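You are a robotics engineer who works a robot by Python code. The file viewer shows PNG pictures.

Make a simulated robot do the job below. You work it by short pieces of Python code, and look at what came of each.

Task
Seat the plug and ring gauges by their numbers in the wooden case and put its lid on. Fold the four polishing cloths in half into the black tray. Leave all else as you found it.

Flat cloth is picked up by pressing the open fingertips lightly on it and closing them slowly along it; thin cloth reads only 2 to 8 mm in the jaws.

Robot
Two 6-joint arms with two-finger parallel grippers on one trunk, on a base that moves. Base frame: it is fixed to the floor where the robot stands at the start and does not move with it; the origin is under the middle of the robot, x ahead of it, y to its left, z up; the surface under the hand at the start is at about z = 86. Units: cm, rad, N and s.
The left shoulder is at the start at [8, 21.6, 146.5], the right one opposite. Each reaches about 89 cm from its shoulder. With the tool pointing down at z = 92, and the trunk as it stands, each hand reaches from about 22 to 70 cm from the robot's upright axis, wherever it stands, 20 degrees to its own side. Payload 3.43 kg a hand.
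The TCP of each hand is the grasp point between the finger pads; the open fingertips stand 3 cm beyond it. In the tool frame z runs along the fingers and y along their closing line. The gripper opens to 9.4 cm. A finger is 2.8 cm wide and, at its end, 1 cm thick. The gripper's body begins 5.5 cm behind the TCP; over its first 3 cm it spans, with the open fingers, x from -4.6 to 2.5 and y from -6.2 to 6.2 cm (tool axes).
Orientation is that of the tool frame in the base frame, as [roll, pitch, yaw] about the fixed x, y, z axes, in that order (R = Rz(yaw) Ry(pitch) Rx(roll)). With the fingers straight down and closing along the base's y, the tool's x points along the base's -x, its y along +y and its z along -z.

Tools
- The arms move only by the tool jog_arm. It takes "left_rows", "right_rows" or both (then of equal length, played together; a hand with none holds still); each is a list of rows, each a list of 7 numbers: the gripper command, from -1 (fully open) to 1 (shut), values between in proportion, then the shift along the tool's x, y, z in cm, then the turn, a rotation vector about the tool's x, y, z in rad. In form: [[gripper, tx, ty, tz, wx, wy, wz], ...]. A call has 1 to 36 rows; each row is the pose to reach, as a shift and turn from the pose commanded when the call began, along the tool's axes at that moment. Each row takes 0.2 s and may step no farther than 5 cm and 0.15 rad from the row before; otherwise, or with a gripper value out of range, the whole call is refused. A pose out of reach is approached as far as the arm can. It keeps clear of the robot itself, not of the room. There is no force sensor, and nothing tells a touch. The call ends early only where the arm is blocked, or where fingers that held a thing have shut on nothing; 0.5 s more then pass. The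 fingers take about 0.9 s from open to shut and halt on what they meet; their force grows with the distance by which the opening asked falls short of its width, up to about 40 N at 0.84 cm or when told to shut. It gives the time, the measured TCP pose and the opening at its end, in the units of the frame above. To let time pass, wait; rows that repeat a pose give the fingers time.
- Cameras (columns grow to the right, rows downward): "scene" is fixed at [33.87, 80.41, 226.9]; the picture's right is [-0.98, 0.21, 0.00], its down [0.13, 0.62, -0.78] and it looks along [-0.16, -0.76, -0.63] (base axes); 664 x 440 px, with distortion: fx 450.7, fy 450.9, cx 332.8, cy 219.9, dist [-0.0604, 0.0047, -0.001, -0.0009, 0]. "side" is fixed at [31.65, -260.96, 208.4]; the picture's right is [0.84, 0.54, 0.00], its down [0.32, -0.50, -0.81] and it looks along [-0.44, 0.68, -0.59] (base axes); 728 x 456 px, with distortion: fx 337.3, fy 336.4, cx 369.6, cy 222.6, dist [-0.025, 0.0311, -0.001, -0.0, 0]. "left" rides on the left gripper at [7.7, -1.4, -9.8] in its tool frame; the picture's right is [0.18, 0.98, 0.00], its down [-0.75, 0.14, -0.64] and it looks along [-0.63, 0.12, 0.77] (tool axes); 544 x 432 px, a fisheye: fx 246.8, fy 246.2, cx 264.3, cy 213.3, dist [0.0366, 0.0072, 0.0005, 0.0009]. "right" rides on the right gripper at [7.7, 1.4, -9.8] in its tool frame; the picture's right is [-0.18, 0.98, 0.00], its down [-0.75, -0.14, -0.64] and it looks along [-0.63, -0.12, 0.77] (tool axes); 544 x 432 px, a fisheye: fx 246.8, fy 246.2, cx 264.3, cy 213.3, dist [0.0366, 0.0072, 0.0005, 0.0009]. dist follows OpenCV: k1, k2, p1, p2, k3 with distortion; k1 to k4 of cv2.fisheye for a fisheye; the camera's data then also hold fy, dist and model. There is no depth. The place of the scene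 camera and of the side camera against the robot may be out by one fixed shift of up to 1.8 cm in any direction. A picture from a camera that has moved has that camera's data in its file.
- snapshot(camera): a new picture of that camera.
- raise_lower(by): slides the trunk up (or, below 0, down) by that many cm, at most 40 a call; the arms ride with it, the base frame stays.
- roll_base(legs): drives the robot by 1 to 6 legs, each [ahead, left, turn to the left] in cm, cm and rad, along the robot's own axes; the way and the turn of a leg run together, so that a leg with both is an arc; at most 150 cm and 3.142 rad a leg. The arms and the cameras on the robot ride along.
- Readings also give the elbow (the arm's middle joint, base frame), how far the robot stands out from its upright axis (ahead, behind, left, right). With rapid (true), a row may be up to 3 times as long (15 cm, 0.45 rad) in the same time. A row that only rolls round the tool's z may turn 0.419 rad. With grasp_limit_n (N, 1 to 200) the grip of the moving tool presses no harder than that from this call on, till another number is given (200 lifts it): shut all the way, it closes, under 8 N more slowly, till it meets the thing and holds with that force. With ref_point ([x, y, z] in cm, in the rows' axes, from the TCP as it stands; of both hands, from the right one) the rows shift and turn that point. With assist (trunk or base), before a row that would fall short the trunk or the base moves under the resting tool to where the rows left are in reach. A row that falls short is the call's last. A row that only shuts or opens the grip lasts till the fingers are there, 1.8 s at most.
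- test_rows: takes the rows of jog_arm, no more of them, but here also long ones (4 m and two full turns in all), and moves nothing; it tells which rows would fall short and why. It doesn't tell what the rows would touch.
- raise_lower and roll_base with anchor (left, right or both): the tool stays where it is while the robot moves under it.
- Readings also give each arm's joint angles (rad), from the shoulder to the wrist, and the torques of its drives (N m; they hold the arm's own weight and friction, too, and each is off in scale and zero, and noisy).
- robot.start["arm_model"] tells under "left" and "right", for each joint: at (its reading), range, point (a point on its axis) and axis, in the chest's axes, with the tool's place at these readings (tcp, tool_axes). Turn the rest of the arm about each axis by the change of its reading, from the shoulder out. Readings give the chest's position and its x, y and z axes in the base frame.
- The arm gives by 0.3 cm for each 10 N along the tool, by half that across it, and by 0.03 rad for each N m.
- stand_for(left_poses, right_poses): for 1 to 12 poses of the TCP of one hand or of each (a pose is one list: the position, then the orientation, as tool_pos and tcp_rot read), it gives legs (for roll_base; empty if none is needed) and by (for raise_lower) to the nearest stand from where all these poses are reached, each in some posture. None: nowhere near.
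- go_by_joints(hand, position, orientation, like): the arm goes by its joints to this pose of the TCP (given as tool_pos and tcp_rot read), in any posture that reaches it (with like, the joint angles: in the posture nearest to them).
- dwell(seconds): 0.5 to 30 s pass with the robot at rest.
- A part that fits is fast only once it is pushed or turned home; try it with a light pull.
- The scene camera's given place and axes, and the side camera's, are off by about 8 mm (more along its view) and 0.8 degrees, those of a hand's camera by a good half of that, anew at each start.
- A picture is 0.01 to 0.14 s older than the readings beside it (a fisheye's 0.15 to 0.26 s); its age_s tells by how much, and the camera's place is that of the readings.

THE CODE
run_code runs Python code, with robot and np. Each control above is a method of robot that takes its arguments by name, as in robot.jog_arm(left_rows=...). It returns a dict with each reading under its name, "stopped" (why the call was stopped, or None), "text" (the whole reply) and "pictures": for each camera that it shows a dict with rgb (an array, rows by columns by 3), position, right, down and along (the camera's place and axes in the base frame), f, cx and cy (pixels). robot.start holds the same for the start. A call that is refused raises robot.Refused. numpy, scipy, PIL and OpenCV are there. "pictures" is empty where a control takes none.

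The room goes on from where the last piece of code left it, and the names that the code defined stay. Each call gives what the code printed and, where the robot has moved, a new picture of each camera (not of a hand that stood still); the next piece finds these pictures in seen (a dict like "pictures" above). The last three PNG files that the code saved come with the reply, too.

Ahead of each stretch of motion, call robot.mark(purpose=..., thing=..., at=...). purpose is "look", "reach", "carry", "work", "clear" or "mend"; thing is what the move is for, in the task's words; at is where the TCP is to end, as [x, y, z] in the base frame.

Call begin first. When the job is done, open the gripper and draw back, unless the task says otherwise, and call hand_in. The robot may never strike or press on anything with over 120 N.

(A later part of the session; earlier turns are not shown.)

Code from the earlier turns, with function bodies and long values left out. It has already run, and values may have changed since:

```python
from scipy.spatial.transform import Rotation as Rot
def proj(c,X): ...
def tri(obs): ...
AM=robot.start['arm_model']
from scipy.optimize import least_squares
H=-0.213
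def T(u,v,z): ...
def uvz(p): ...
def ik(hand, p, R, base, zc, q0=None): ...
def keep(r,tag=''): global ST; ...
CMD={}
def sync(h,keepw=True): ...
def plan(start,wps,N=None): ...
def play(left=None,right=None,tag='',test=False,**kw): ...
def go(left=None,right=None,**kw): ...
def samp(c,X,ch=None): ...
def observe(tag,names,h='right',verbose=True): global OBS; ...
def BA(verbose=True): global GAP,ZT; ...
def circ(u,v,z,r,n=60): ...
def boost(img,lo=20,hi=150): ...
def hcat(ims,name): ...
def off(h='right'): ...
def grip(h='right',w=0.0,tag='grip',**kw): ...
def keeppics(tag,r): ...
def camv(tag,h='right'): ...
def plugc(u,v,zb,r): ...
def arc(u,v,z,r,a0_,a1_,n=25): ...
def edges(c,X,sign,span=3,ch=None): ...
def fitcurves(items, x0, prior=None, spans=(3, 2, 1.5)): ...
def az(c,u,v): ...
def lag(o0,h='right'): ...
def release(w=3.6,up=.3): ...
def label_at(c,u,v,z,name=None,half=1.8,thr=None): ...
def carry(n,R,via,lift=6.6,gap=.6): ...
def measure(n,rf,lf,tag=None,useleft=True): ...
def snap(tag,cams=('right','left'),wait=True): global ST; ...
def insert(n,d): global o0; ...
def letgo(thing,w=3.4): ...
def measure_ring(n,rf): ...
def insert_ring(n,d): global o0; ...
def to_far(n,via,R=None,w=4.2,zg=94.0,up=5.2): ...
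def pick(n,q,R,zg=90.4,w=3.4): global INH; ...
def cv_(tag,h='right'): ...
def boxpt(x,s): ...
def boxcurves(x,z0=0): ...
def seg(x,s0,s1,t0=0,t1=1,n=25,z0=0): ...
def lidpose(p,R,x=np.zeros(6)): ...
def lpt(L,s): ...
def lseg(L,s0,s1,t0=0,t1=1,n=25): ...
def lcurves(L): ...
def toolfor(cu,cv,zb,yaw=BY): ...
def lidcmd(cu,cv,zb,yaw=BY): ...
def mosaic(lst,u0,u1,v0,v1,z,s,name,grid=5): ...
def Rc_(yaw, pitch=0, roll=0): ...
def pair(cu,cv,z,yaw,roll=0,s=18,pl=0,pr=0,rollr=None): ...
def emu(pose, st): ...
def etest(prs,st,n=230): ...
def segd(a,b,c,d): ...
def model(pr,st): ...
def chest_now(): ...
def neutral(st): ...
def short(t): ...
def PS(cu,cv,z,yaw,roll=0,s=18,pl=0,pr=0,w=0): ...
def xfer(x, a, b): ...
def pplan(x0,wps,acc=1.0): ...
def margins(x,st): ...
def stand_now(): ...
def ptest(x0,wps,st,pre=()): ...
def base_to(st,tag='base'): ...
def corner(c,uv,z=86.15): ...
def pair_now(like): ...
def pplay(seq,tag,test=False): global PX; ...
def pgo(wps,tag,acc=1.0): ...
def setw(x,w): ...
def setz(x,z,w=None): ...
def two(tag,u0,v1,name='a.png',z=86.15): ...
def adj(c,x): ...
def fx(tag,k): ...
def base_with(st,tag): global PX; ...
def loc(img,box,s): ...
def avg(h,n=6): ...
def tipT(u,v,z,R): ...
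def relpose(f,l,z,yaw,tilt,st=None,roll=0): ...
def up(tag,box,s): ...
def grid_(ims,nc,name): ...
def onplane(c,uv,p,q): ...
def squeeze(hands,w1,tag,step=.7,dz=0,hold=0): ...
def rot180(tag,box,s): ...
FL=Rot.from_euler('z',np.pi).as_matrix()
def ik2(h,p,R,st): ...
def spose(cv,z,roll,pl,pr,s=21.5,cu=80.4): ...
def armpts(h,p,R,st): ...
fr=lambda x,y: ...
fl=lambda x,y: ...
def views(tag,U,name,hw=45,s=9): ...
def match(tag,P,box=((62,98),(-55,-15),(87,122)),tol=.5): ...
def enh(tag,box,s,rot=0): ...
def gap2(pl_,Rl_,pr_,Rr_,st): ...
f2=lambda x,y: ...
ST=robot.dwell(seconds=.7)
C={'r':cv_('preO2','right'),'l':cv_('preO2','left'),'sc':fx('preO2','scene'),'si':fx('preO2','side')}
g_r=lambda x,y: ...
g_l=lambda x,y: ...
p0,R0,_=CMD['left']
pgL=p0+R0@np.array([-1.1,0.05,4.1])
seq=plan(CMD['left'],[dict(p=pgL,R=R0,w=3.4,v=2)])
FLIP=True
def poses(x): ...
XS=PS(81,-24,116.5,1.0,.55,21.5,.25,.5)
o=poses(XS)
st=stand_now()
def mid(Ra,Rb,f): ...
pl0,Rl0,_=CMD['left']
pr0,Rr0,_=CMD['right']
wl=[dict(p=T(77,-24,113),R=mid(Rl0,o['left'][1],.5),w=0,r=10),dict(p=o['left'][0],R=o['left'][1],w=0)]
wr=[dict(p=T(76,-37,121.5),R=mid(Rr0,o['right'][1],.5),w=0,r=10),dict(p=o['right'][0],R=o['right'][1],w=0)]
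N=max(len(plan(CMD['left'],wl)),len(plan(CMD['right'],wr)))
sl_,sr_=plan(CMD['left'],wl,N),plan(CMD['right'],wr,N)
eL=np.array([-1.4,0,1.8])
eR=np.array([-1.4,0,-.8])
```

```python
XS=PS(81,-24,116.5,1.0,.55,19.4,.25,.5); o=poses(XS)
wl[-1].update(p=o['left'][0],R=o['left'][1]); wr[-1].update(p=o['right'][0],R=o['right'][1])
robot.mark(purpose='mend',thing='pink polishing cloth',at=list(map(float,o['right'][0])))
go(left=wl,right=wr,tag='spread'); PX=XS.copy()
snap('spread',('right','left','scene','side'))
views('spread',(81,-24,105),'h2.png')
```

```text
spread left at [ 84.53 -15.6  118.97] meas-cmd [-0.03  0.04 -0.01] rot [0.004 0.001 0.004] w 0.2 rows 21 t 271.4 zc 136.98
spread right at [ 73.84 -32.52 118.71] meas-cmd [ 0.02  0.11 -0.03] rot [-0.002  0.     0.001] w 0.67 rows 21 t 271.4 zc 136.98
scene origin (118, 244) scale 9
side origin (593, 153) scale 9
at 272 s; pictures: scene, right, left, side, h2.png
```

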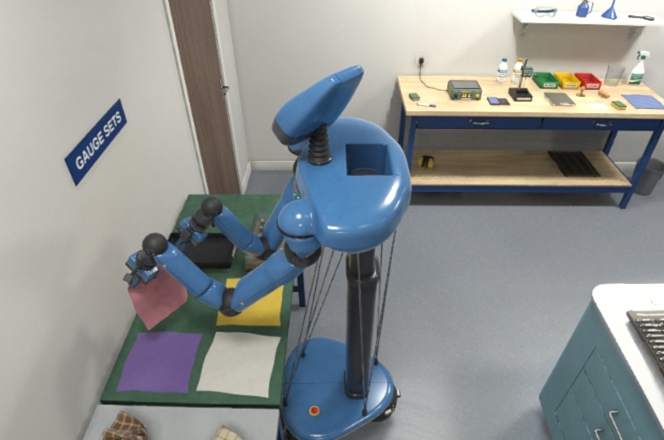

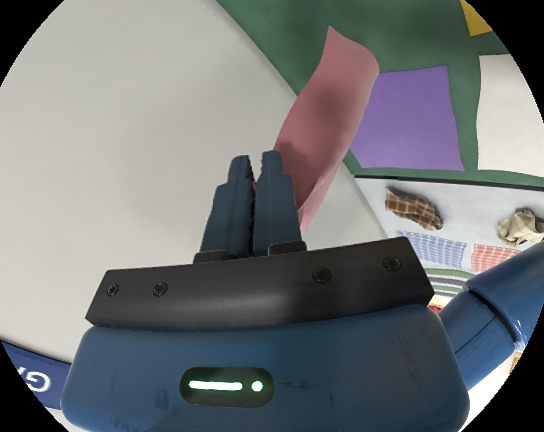

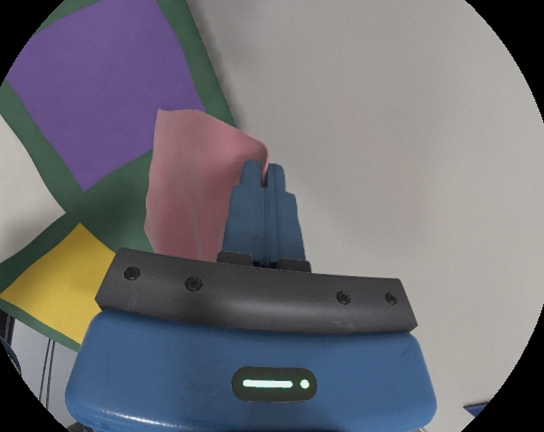

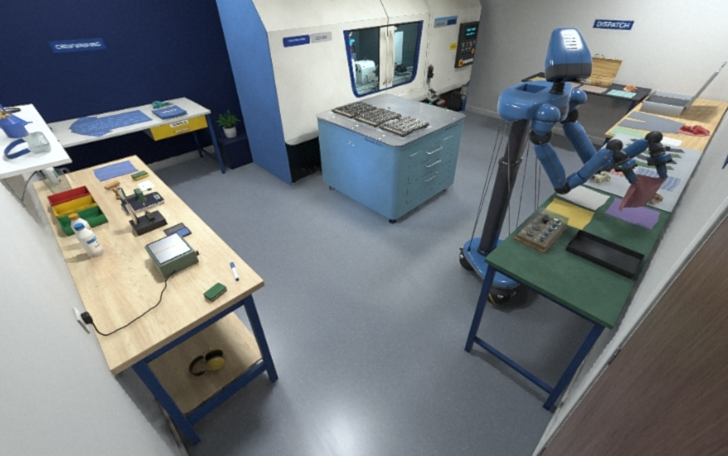

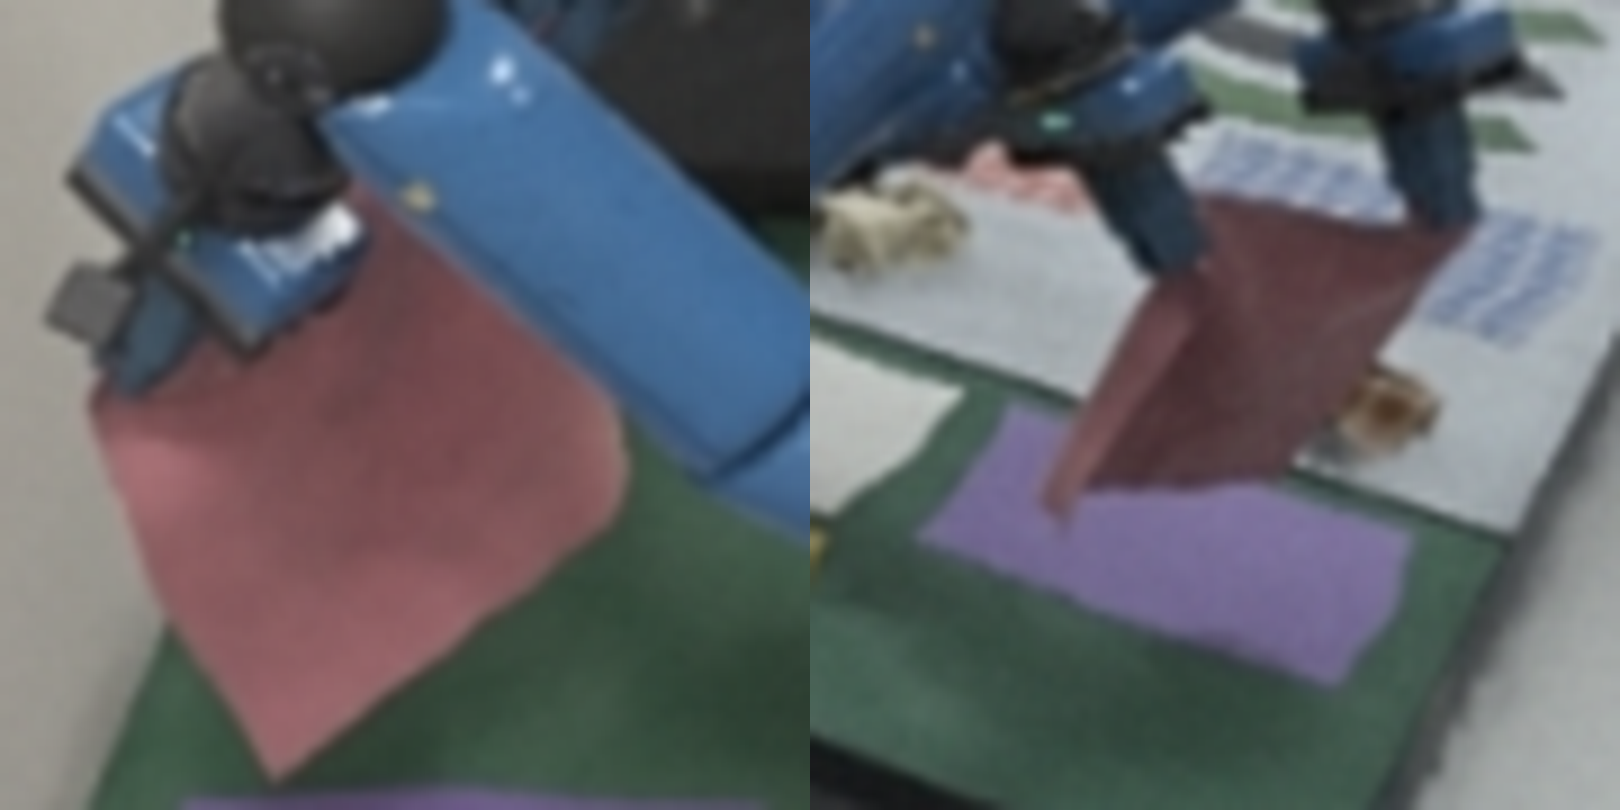

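```python
def er(x,st,h):
    o=poses(x)[h]; b=T(st[0],st[1],0); base=(b[0],b[1],H+st[2]); m=AM[h]
    q0=np.array([0.1,.6,0,1.3,0,-1.5,-2.4]) if h=='left' else np.array([-.7,.7,0,1.2,-.2,-1.7,0])
    q,e,el=ik(h,o[0],o[1],base,st[3],q0); return e,q
for st_ in [(20,-34,-.66,141),(20,-34,-.66,144),(20,-34,-.66,147),(20,-34,-.55,144),(20,-34,-.55,147),(20,-38,-.6,147),(20,-38,-.5,147),(20,-38,-.5,150),(20,-42,-.5,150)]:
    out=[]
    for z in (114,109.5):
        out.append(next((p for p in np.arange(-.3,.7,.05) if er(PS(80.4,-57,z,0,0,21.5,.2,p),st_,'right')[0]<.05),None))
    a=er(PS(80.4,-59.8,88,0,.6,21.5,.15,0),st_,'right'); b=er(PS(80.4,-59.8,88,0,.6,21.5,.15,0),st_,'left'); c=er(PS(80.4,-71,96.6,0,0,21.5,.15,0),st_,'left')
    print(st_,np.round(out,2),'end R e%.1f el%.2f L e%.1f el%.2f q7 %.2f | turn L e%.1f el%.2f'%(a[0],a[1][3],b[0],b[1][3],b[1][6],c[0],c[1][3]))
C={'r':cv_('spread','right'),'l':cv_('spread','left'),'sc':fx('spread','scene'),'si':fx('spread','side')}
for nm,o in (('B',[('r',(329,25)),('si',(593+252/9-.5,153+530/9-.5))]),('A',[('l',(158,109)),('sc',(118+277/9-.5,244+782/9-.5))]),('bend',[('r',(379,68)),('sc',(118+628/9-.5,244+470/9-.5))])):
    X,e=tri([(C[k],p) for k,p in o]); U=uvz(X); d=U[:2]-XS[:2]; print(nm,U.round(1),e,'along',round(d@[np.cos(1),np.sin(1)],1),'left',round(d@[-np.sin(1),np.cos(1)],1),'below',round(XS[2]-U[2],1))
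```

```text
(20, -34, -0.66, 141) [0.45 0.35] end R e0.0 el0.69 L e0.0 el0.95 q7 -2.74 | turn L e3.0 el0.22
(20, -34, -0.66, 144) [0.35 0.2 ] end R e0.0 el0.42 L e0.0 el0.80 q7 -2.81 | turn L e3.8 el0.22
(20, -34, -0.66, 147) [0.25 0.1 ] end R e1.1 el0.22 L e0.0 el0.59 q7 -2.91 | turn L e4.8 el0.22
(20, -34, -0.55, 144) [0.45 0.3 ] end R e0.0 el0.74 L e0.0 el0.57 q7 -2.86 | turn L e5.9 el0.22
(20, -34, -0.55, 147) [0.35 0.2 ] end R e0.0 el0.48 L e0.6 el0.26 q7 -3.00 | turn L e6.8 el0.22
(20, -38, -0.6, 147) [0.3  0.15] end R e0.8 el0.22 L e0.0 el0.66 q7 -2.94 | turn L e3.6 el0.22
(20, -38, -0.5, 147) [0.35 0.2 ] end R e0.0 el0.51 L e0.3 el0.40 q7 -3.00 | turn L e5.4 el0.22
(20, -38, -0.5, 150) [0.25 0.1 ] end R e0.9 el0.22 L e2.0 el0.37 q7 -3.00 | turn L e6.5 el0.22
(20, -42, -0.5, 150) [0.25 0.05] end R e1.7 el0.22 L e1.6 el0.53 q7 -3.00 | turn L e4.3 el0.22
B [ 76.9 -33.   98.1] [0.03, 0.03] along -9.8 left -1.5 below 18.4
A [ 85.6 -12.4  95.7] [0.04, 0.04] along 12.2 left 2.4 below 20.8
bend [ 74.2 -26.8  98.4] [0.14, 0.14] along -6.0 left 4.2 below 18.1
at 272 s; pictures: none, as the robot has not moved
```

```python
def rng(f,vals): 
    ok=[v for v in vals if f(v)<.05]; return (round(min(ok),2),round(max(ok),2)) if ok else None
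for st_ in [(20,-38,-.66,137),(20,-38,-.66,141),(20,-38,-.66,144),(20,-40,-.62,141),(20,-40,-.62,144)]:
    print(st_)
    for cv,z,ro in ((-50,109,0),(-58,104,0),(-64,100,0.1),(-71,96.6,.25),(-65,93,.45),(-59.8,88,.65)):
        print('   ',cv,z,ro,'pr',rng(lambda p:er(PS(80.4,cv,z,0,ro,21.5,.2,p),st_,'right')[0],np.arange(-.5,.61,.1)),'pl',rng(lambda p:er(PS(80.4,cv,z,0,ro,21.5,p,0),st_,'left')[0],np.arange(-.3,.61,.1)))
```

```text
(20, -38, -0.66, 137)
    -50 109 0 pr (np.float64(0.4), np.float64(0.6)) pl (np.float64(0.5), np.float64(0.6))
    -58 104 0 pr (np.float64(0.3), np.float64(0.6)) pl (np.float64(-0.3), np.float64(0.6))
    -64 100 0.1 pr (np.float64(0.1), np.float64(0.6)) pl (np.float64(-0.2), np.float64(0.6))
    -71 96.6 0.25 pr (np.float64(-0.3), np.float64(0.6)) pl (np.float64(0.0), np.float64(0.6))
    -65 93 0.45 pr (np.float64(-0.3), np.float64(0.6)) pl (np.float64(-0.2), np.float64(0.6))
    -59.8 88 0.65 pr (np.float64(-0.1), np.float64(0.6)) pl (np.float64(-0.2), np.float64(0.6))
(20, -38, -0.66, 141)
    -50 109 0 pr (np.float64(0.3), np.float64(0.6)) pl (np.float64(0.3), np.float64(0.6))
    -58 104 0 pr (np.float64(0.1), np.float64(0.6)) pl (np.float64(-0.3), np.float64(0.6))
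    -64 100 0.1 pr (np.float64(-0.3), np.float64(0.6)) pl (np.float64(-0.1), np.float64(0.6))
    -71 96.6 0.25 pr (np.float64(-0.3), np.float64(0.6)) pl (np.float64(0.0), np.float64(0.6))
    -65 93 0.45 pr (np.float64(-0.2), np.float64(0.6)) pl (np.float64(-0.1), np.float64(0.6))
    -59.8 88 0.65 pr (np.float64(-0.0), np.float64(0.6)) pl (np.float64(-0.1), np.float64(0.6))
(20, -38, -0.66, 144)
    -50 109 0 pr (np.float64(0.2), np.float64(0.6)) pl (np.float64(0.2), np.float64(0.6))
    -58 104 0 pr (np.float64(-0.4), np.float64(0.6)) pl (np.float64(-0.2), np.float64(0.6))
    -64 100 0.1 pr (np.float64(-0.3), np.float64(0.6)) pl (np.float64(-0.1), np.float64(0.6))
    -71 96.6 0.25 pr (np.float64(-0.2), np.float64(0.6)) pl (np.float64(0.1), np.float64(0.6))
    -65 93 0.45 pr (np.float64(-0.1), np.float64(0.6)) pl (np.float64(-0.1), np.float64(0.6))
    -59.8 88 0.65 pr (np.float64(0.1), np.float64(0.6)) pl (np.float64(0.0), np.float64(0.6))
(20, -40, -0.62, 141)
    -50 109 0 pr (np.float64(0.3), np.float64(0.6)) pl (np.float64(0.3), np.float64(0.6))
    -58 104 0 pr (np.float64(0.2), np.float64(0.6)) pl (np.float64(-0.3), np.float64(0.6))
    -64 100 0.1 pr (np.float64(-0.4), np.float64(0.6)) pl (np.float64(-0.1), np.float64(0.6))
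    -71 96.6 0.25 pr (np.float64(-0.3), np.float64(0.6)) pl (np.float64(0.0), np.float64(0.6))
    -65 93 0.45 pr (np.float64(-0.2), np.float64(0.6)) pl (np.float64(-0.1), np.float64(0.6))
    -59.8 88 0.65 pr (np.float64(-0.0), np.float64(0.6)) pl (np.float64(0.0), np.float64(0.6))
(20, -40, -0.62, 144)
    -50 109 0 pr (np.float64(0.2), np.float64(0.6)) pl (np.float64(0.2), np.float64(0.6))
    -58 104 0 pr (np.float64(-0.4), np.float64(0.6)) pl (np.float64(-0.2), np.float64(0.6))
    -64 100 0.1 pr (np.float64(-0.3), np.float64(0.6)) pl (np.float64(-0.1), np.float64(0.6))
    -71 96.6 0.25 pr (np.float64(-0.3), np.float64(0.6)) pl (np.float64(0.1), np.float64(0.6))
    -65 93 0.45 pr (np.float64(-0.2), np.float64(0.6)) pl (np.float64(-0.1), np.float64(0.6))
    -59.8 88 0.65 pr (np.float64(0.1), np.float64(0.6)) pl (np.float64(0.1), np.float64(0.6))
at 272 s; pictures: none, as the robot has not moved
```

```python
SL2=(20,-38,-.66,141)
st=stand_now()
X1=xfer(PS(79.5,-50.5,115.5,0.05,.2,20.3,.4,.45),SL2,st); print(X1.round(2))
robot.mark(purpose='carry',thing='pink polishing cloth',at=list(map(float,T(70,-50.5,118))))
ok=pgo([(X1,0,4)],'reconf')
if ok:
    r=keep(robot.raise_lower(by=4.0),'up'); sync('left'); sync('right'); PX[2]+=stand_now()[3]-st[3]
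    base_with(SL2,'toSL2')
    snap('curt',('right','left','scene','side')); views('curt',(80,-52,102),'h2.png')
```

```text
[ 74.11  -6.22 111.48   0.73   0.2   20.3    0.4    0.45   0.  ]
left hand would fall short: row 3, 4, 5, 6, 7, 8, 9 (row 3: joint 5 at its end (1 is at the shoulder); short by 1.1 cm and 0.035 rad; the last pose is in reach with the trunk moved by 5.0 cm; with assist the robot looks for a place from which the rows are in reach)
right hand would fall short: row 4, 5, 6, 7, 8, 9 (row 4: joint 5 at its end (1 is at the shoulder); short by 3.6 cm and 0.087 rad; no clear posture reaches the last pose from here; it does with the base -14.1 cm ahead and 14.1 to the left; with assist the robot looks for a place from which the rows are in reach)
at 272 s; pictures: scene, side
```

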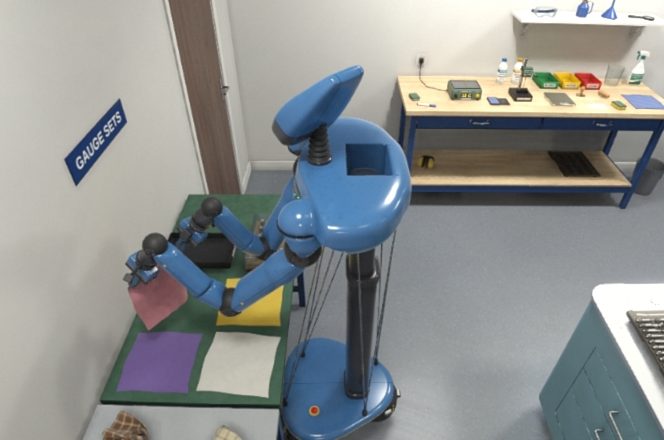

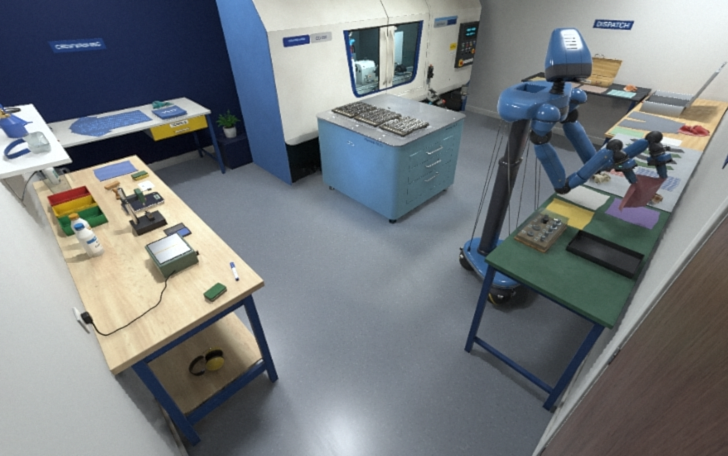

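```python
st=stand_now(); Xa=xfer(PX,st,SL2); print(Xa.round(2))
A1=PS(80.4,-52.5,111,0,.1,20.6,.4,.45)
A2=PS(80.4,-57.5,105,0,0.05,21.0,.1,.25)
A3=PS(80.4,-64,100.3,0,.1,21.4,0,-.15)
A4=PS(80.4,-70.3,96.8,0,.25,21.6,0.05,-.22)
Am=PS(79,-58,117,0.12,.4,19.9,.35,.55)
for x in (Xa,Am,A1,A2,A3,A4):
    o=poses(x); a=o['left'][0]+o['left'][1]@eL; b=o['right'][0]+o['right'][1]@eR
    print(x.round(2),'len',round(np.linalg.norm(a-b),1),round(er(x,SL2,'left')[0],1),round(er(x,SL2,'right')[0],1),er(x,SL2,'right')[1][5].round(2))
def etest2(seq,st):
    seq=seq[::-1][::max(1,(len(seq)+33)//34)][::-1]
    return short(etest([poses(x) for x in seq],st,500))
seq=pplan(Xa,[(Am,5,4),(A1,3,3),(A2,4,3),(A3,4,3),(A4,0,2)]); print(len(seq),etest2([Xa]+seq,SL2))
```

```text
[ 73.7  -68.66 120.52   0.32   0.55  19.4    0.25   0.5    0.  ]
[ 73.7  -68.66 120.52   0.32   0.55  19.4    0.25   0.5    0.  ] len 18.6 0.0 0.0 -1.99
[ 79.   -58.   117.     0.12   0.4   19.9    0.35   0.55   0.  ] len 19.3 0.0 0.0 -1.92
[ 80.4  -52.5  111.     0.     0.1   20.6    0.4    0.45   0.  ] len 19.5 0.0 0.0 -1.92
[ 80.4  -57.5  105.     0.     0.05  21.     0.1    0.25   0.  ] len 19.3 0.0 0.0 -1.93
[ 80.4  -64.   100.3    0.     0.1   21.4    0.    -0.15   0.  ] len 18.2 0.0 0.0 -1.99
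[ 80.4  -70.3   96.8    0.     0.25  21.6    0.05  -0.22   0.  ] len 18.1 0.0 0.0 -1.85
19 ok
at 272 s; pictures: scene, side
```

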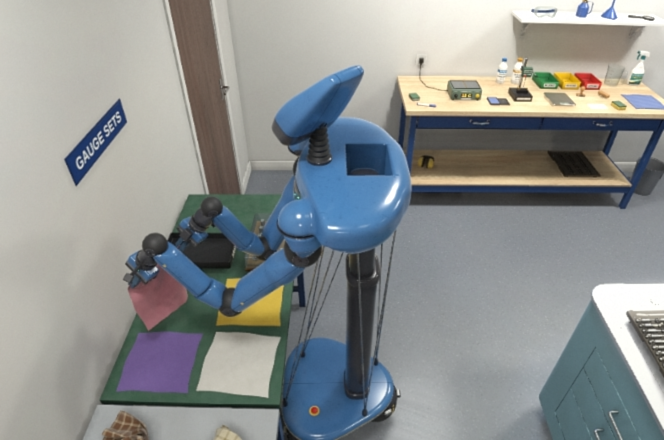

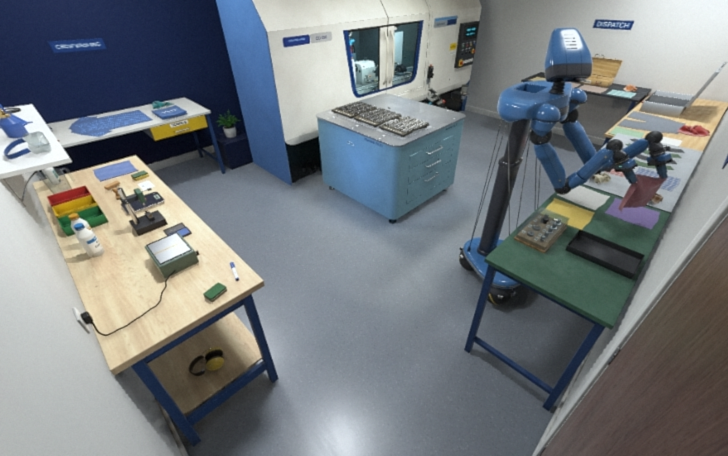

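```python
robot.mark(purpose='carry',thing='pink polishing cloth',at=list(map(float,poses(A1)['right'][0])))
st=stand_now()
r=keep(robot.raise_lower(by=4.0),'up'); sync('left'); sync('right'); PX[2]+=stand_now()[3]-st[3]
base_with(SL2,'toSL2')
A1=PS(80.4,-51.5,110,0,.05,20.8,.35,.4)
ok=pgo([(Am,5,4),(A1,0,3)],'A1')
snap('curt',('right','left','scene','side')); views('curt',(80,-52,100),'h2.png')
```

```text
stand [ 19.986 -37.769  -0.672 141.02 ] t 276.0 [68.0, 40.0, 36.0, 36.0]
PX [ 73.34 -69.   120.53   0.31   0.55  19.35   0.25   0.5    0.  ]
left hand would fall short: row 10 (row 10: the arm would meet the other arm; short by 0.7 cm and 0.035 rad; another posture of the arm reaches the last pose; with assist the robot looks for a place from which the rows are in reach)
right hand would fall short: row 10 (row 10: the arm would meet the other arm; short by 0.9 cm and 0.035 rad; no clear posture reaches the last pose from here; it does with the base -7.1 cm ahead and 7.1 to the left; with assist the robot looks for a place from which the rows are in reach)
scene origin (143, 202) scale 9
side origin (573, 180) scale 9
at 277 s; pictures: scene, right, left, side, h2.png
```

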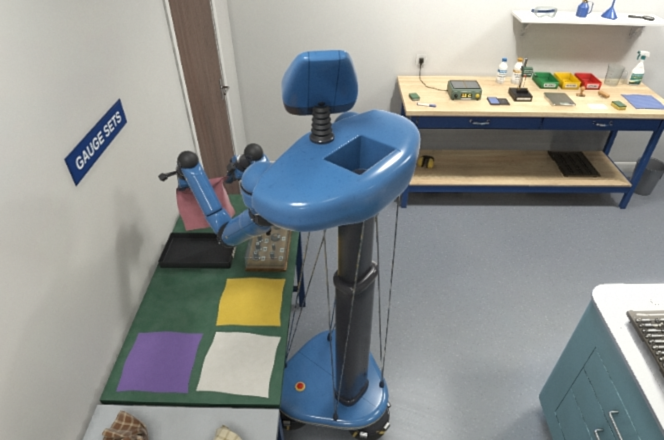

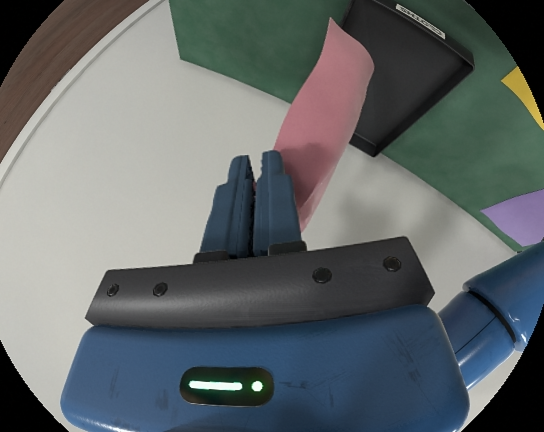

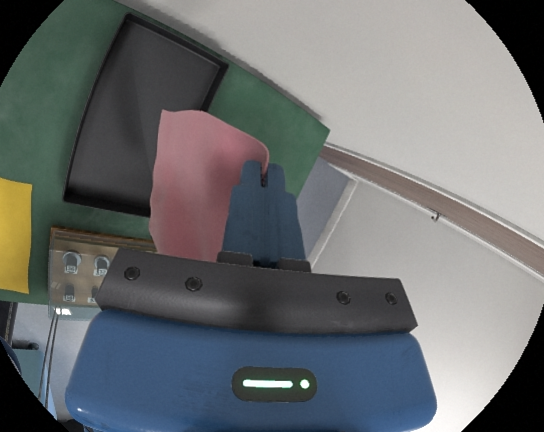

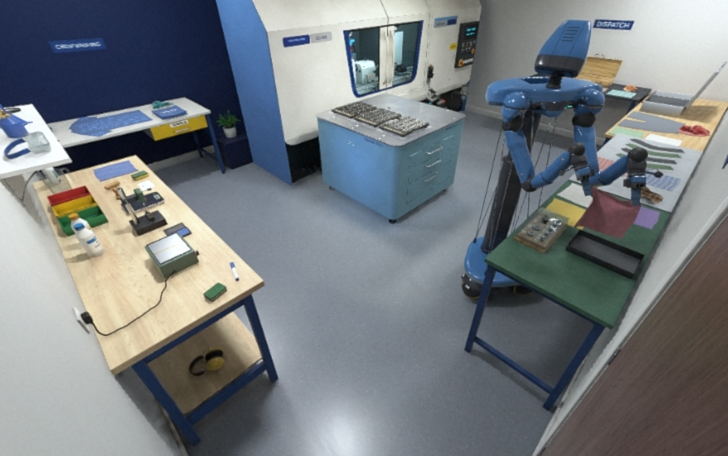

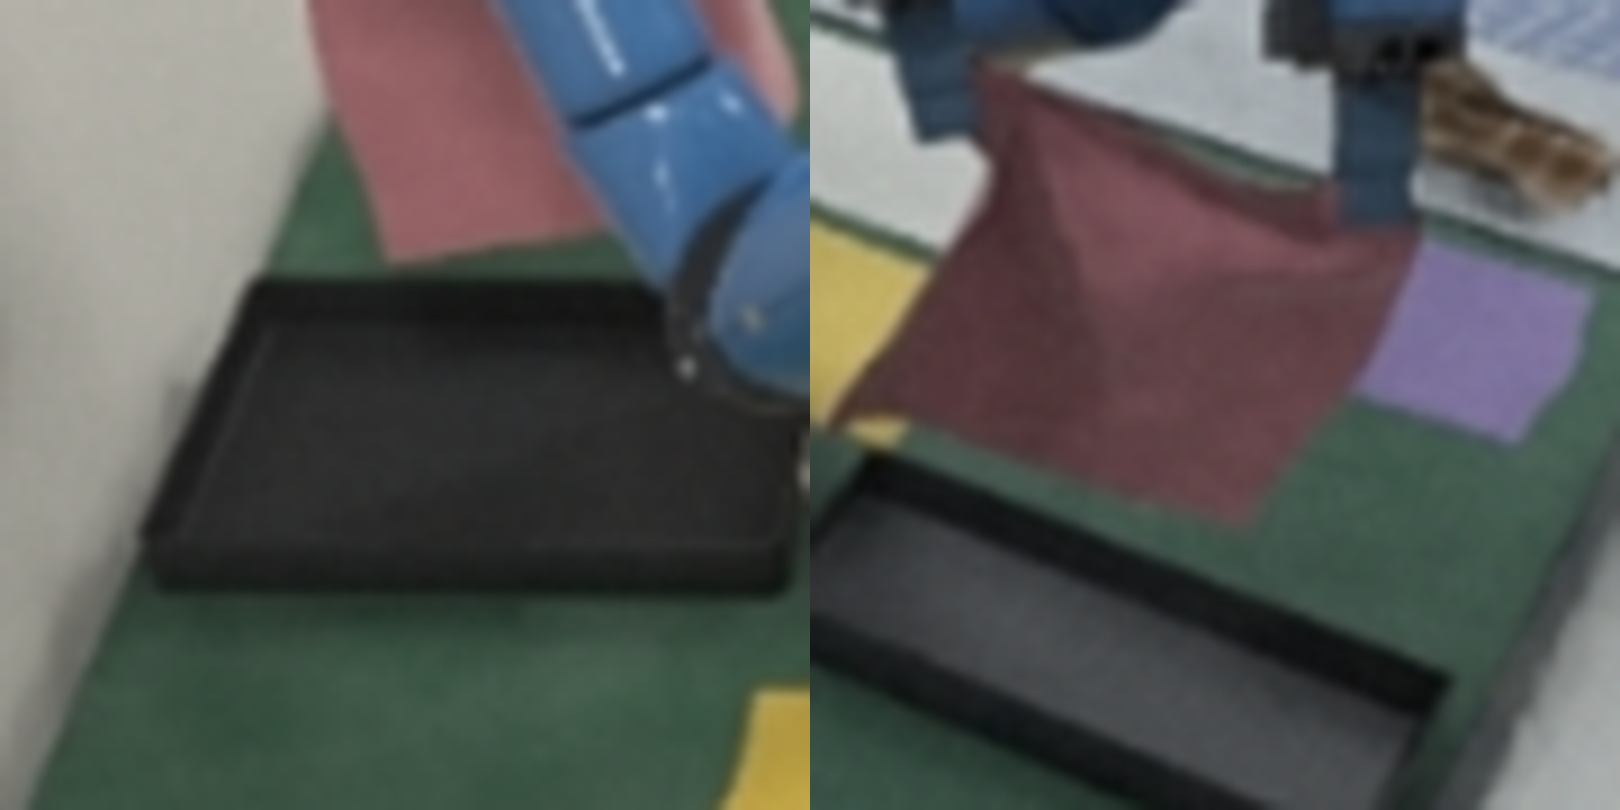

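```python
A2=PS(80.4,-57.5,104,0.03,0.15,21.0,.1,.22)
A3=PS(80.4,-64,100,0,.15,22.5,0,-.12)
A4=PS(80.4,-70.3,96.8,0,.25,22.9,0.05,-.2)
for A1 in (PS(80.4,-51,108.5,.12,.25,20.8,.25,.38),PS(80.4,-51,108.5,.18,.2,20.8,.2,.38),PS(80.4,-52,108.5,.1,.2,20.8,.2,.35)):
    seq=pplan(PX,[(Am,5,4),(A1,0,3),(A2,4,3),(A3,4,3),(A4,0,2)])
    print(A1[:5],len(seq),short(pplay(seq,'',True)['text']))
```

```text
[ 80.4  -51.   108.5    0.12   0.25] 21 ok
[ 80.4  -51.   108.5    0.18   0.2 ] 22 ok
[ 80.4 -52.  108.5   0.1   0.2] 21 ok
at 278 s; pictures: scene, side
```

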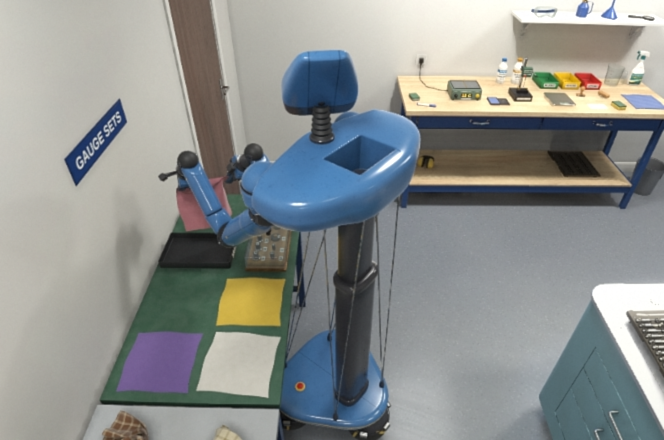

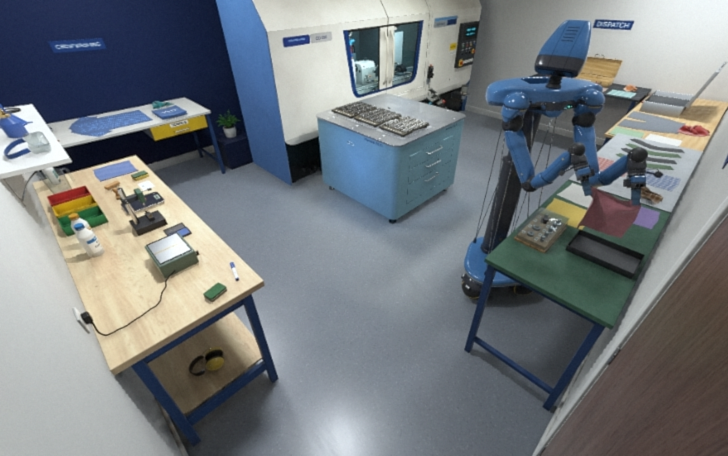

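```python
A1=PS(80.4,-50.5,108.5,.12,.25,20.8,.25,.38)
robot.mark(purpose='carry',thing='pink polishing cloth',at=list(map(float,poses(A1)['right'][0])))
ok=pgo([(Am,5,4),(PS(80.4,-51,112.5,.12,.3,20.6,.3,.48),3,3),(A1,0,3)],'A1')
snap('curt',('right','left','scene','side')); views('curt',(80,-52,98),'h2.png')
```

```text
A1 left at [ 89.87 -48.7  111.37] meas-cmd [-0.04 -0.07  0.05] rot [-0.001 -0.001 -0.003] w 0.2 rows 11 t 281.2 zc 141.02
A1 right at [ 68.82 -51.22 111.24] meas-cmd [-0.06 -0.02  0.04] rot [-0.002 -0.002 -0.003] w 0.67 rows 11 t 281.2 zc 141.02
scene origin (144, 206) scale 9
side origin (571, 182) scale 9
at 282 s; pictures: scene, right, left, side, h2.png
```

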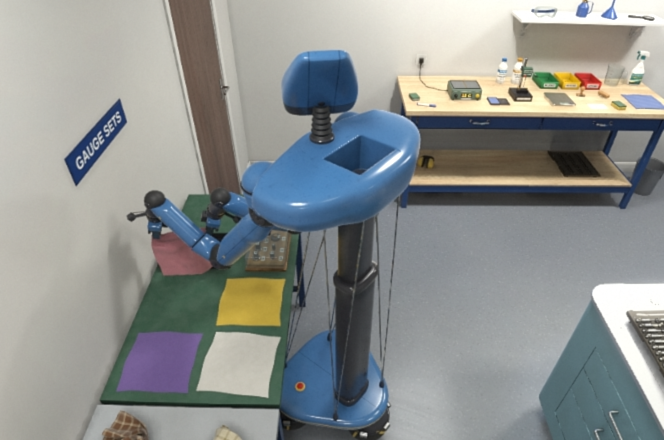

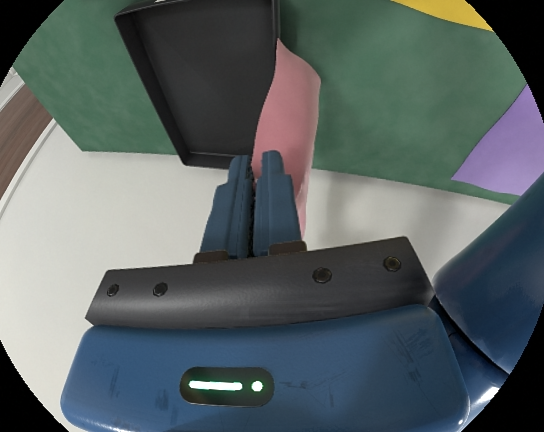

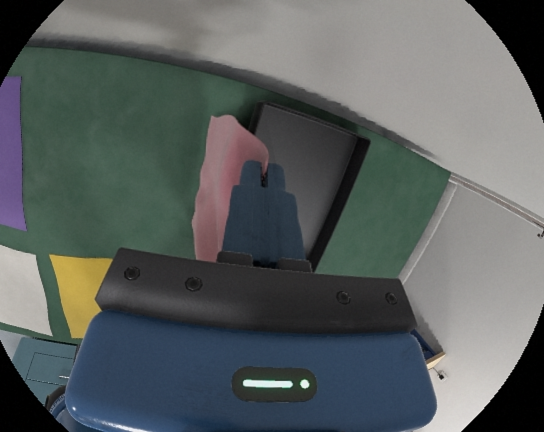

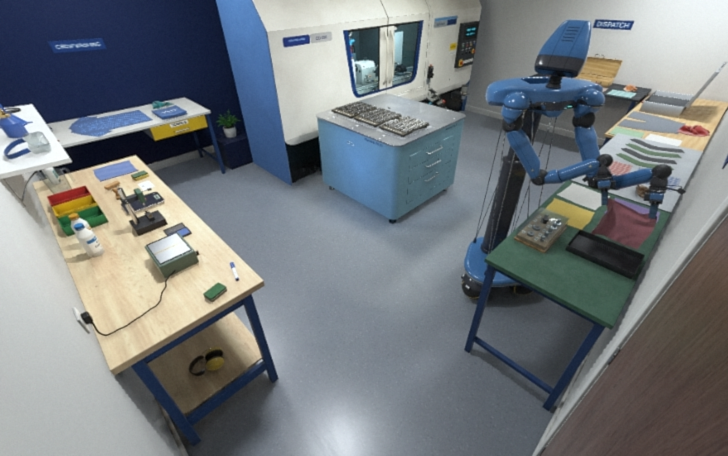

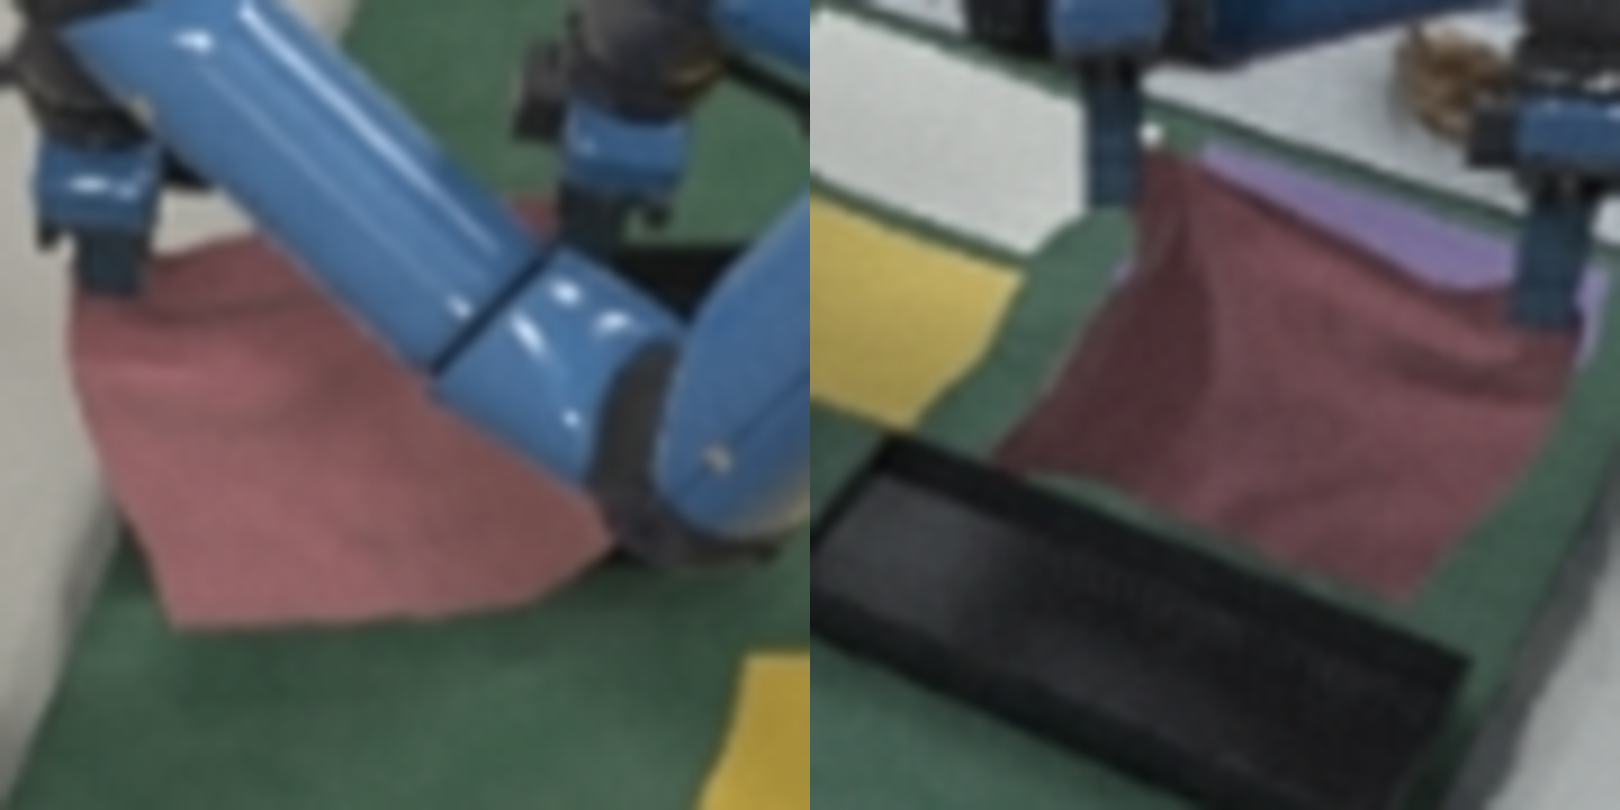

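```python
A15=PS(80.4,-53.3,105.3,0.08,0.22,21.0,.15,.28)
A2=PS(80.4,-58.5,102.5,0.03,0.15,21.6,.1,.12)
A3=PS(80.4,-64.5,100,0,.15,22.5,0,-.12)
A4=PS(80.4,-70.0,97.3,0,.25,22.9,0.05,-.2)
robot.mark(purpose='work',thing='pink polishing cloth',at=list(map(float,poses(A4)['right'][0])))
ok=pgo([(A15,3,2.2),(A2,3,2.2),(A3,3,2.2),(A4,0,2)],'A4')
snap('turn',('right','left','scene','side')); views('turn',(80,-62,92),'h2.png'); two('turn',61,-45,'h1.png',z=86.45)
```

```text
STOPPED stopped in row 10 (left hand): the arm was blocked; the commanded pose is now the measured one
A4 left at [ 91.01 -61.6  104.11] meas-cmd [0. 0. 0.] rot [0. 0. 0.] w 0.2 rows 13 t 284.9 zc 141.02
A4 right at [ 69.25 -61.94 103.98] meas-cmd [0. 0. 0.] rot [0. 0. 0.] w 0.67 rows 13 t 284.9 zc 141.02
scene origin (152, 200) scale 9
side origin (561, 199) scale 9
at 286 s; pictures: scene, right, left, side, h2.png, h1.png
```

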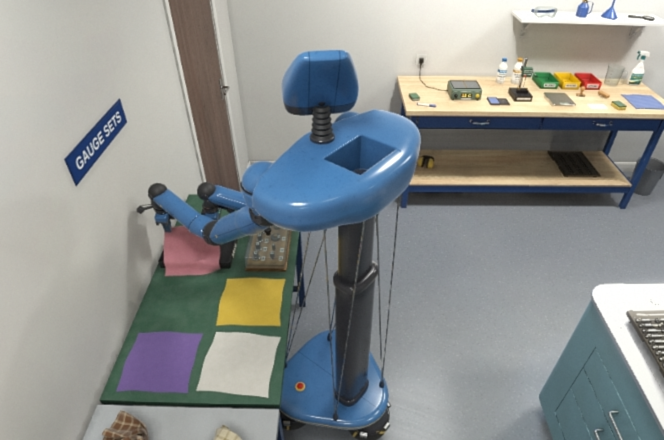

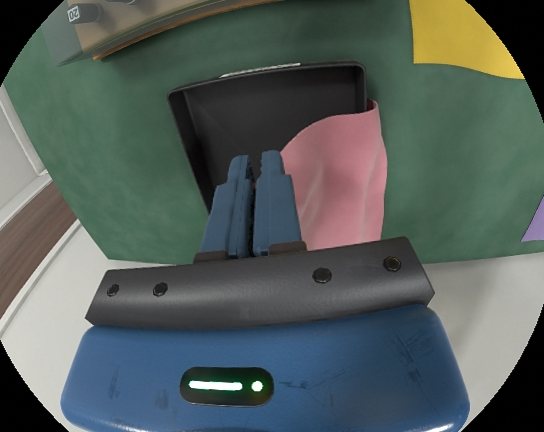

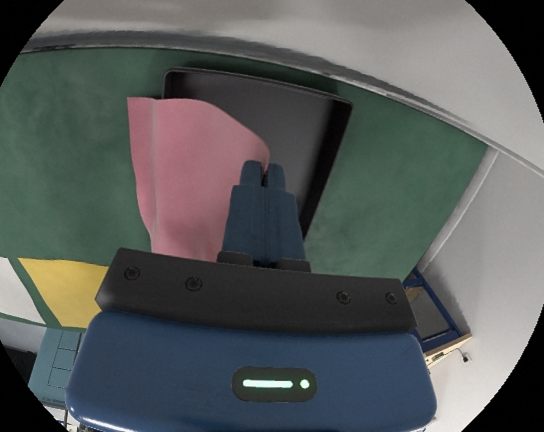

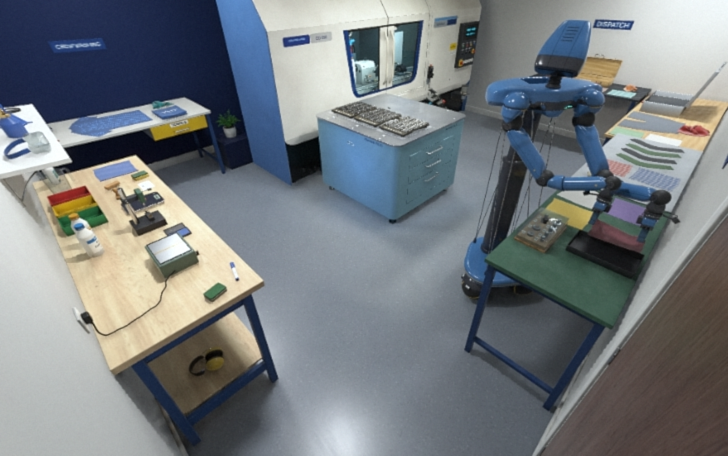

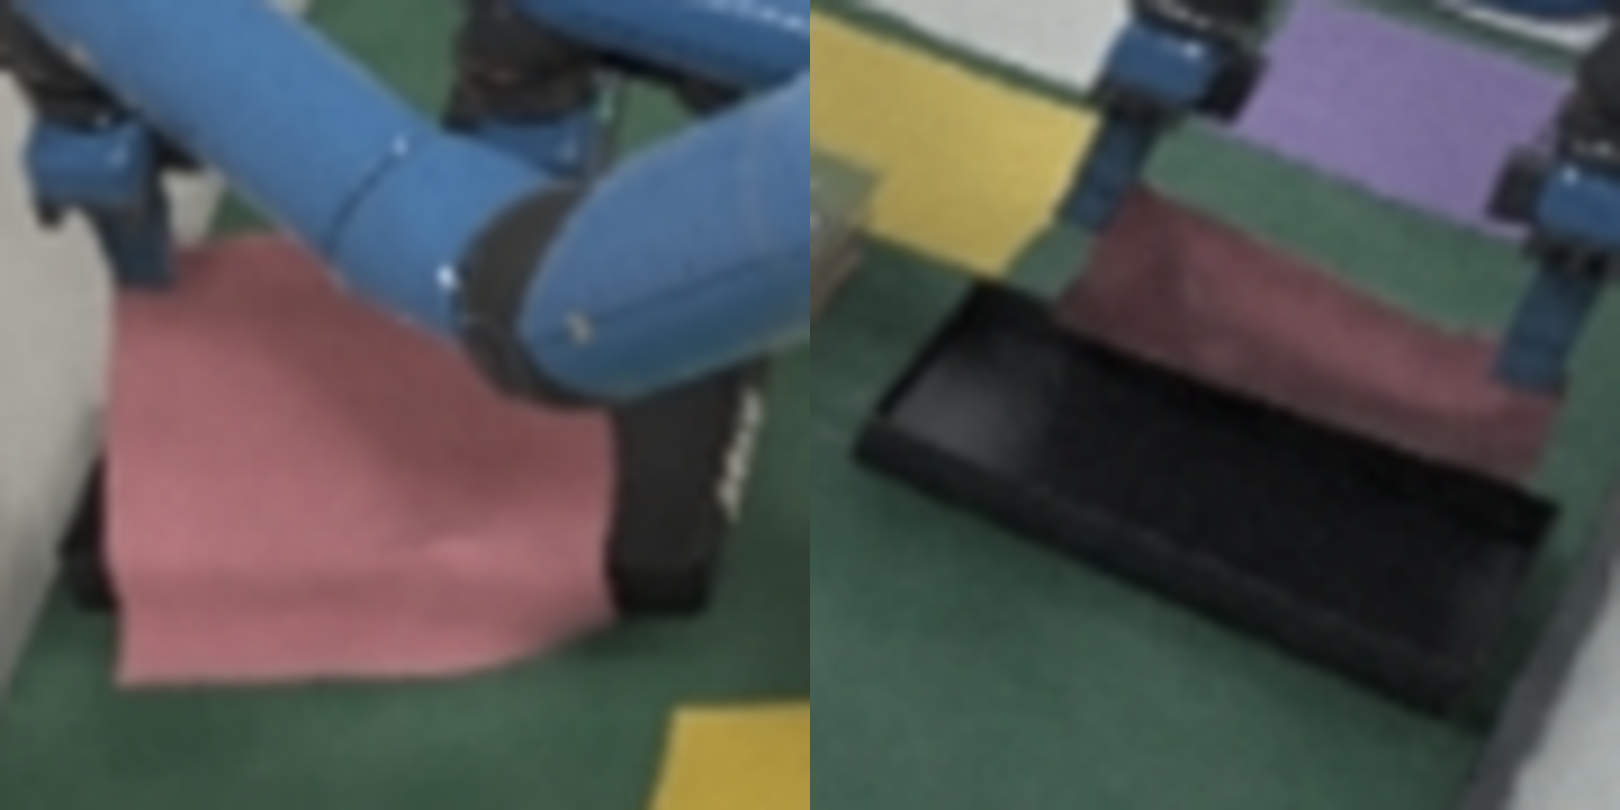

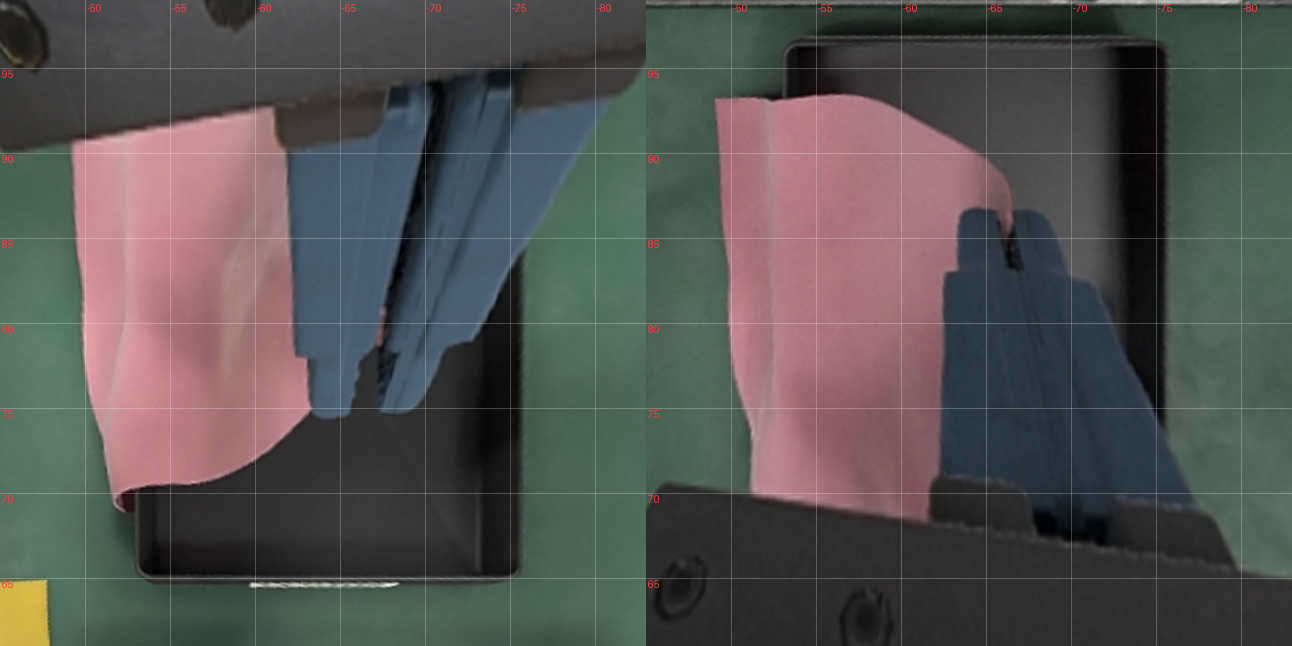

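```python
def camu(p,R,h='left'): return uvz(p+R@np.array([7.7,-1.4 if h=='left' else 1.4,-9.8]))
print('now',camu(*CMD['left'][:2]).round(2),ST['left_joint torques'])
for x in (A1,A15,A2,A3): print(camu(*poses(x)['left']).round(2))
def fitpair(x0):
    def f(y):
        x=np.r_[y,0]; o=poses(x); return np.concatenate([np.r_[o[h][0]-CMD[h][0],10*Rot.from_matrix(o[h][1]@CMD[h][1].T).as_rotvec()] for h in o])
    r=least_squares(f,x0[:8]); print('fit',np.abs(r.fun).max().round(2)); return np.r_[r.x,x0[8]]
PX=fitpair(A3); print(PX.round(2))
# wall: foot line of the wall / table's far edge in the hand pictures
grid_([up('turn_scene',(120,170,200,250),10),up('turn_side',(630,180,710,260),10)],2,'h1.png')
print(proj(fx('turn','scene'),np.array([T(u,-62,111) for u in (96,98,100,102)])).round(1))
```

```text
now [ 97.77 -58.41 114.18] [-0.76, 26.71, -0.91, 7.44, -0.2, 0.19, -0.36]
[ 94.4  -43.88 122.02]
[ 96.2  -47.64 118.47]
[ 97.47 -54.58 115.64]
[ 99.35 -61.2  112.45]
fit 0.08
[ 80.24 -62.23 101.09   0.02   0.15  22.07   0.09  -0.02   0.  ]
[[152.3 212.4]
 [147.7 212.4]
 [143.1 212.4]
 [138.5 212.3]]
at 286 s; pictures: h1.png
```

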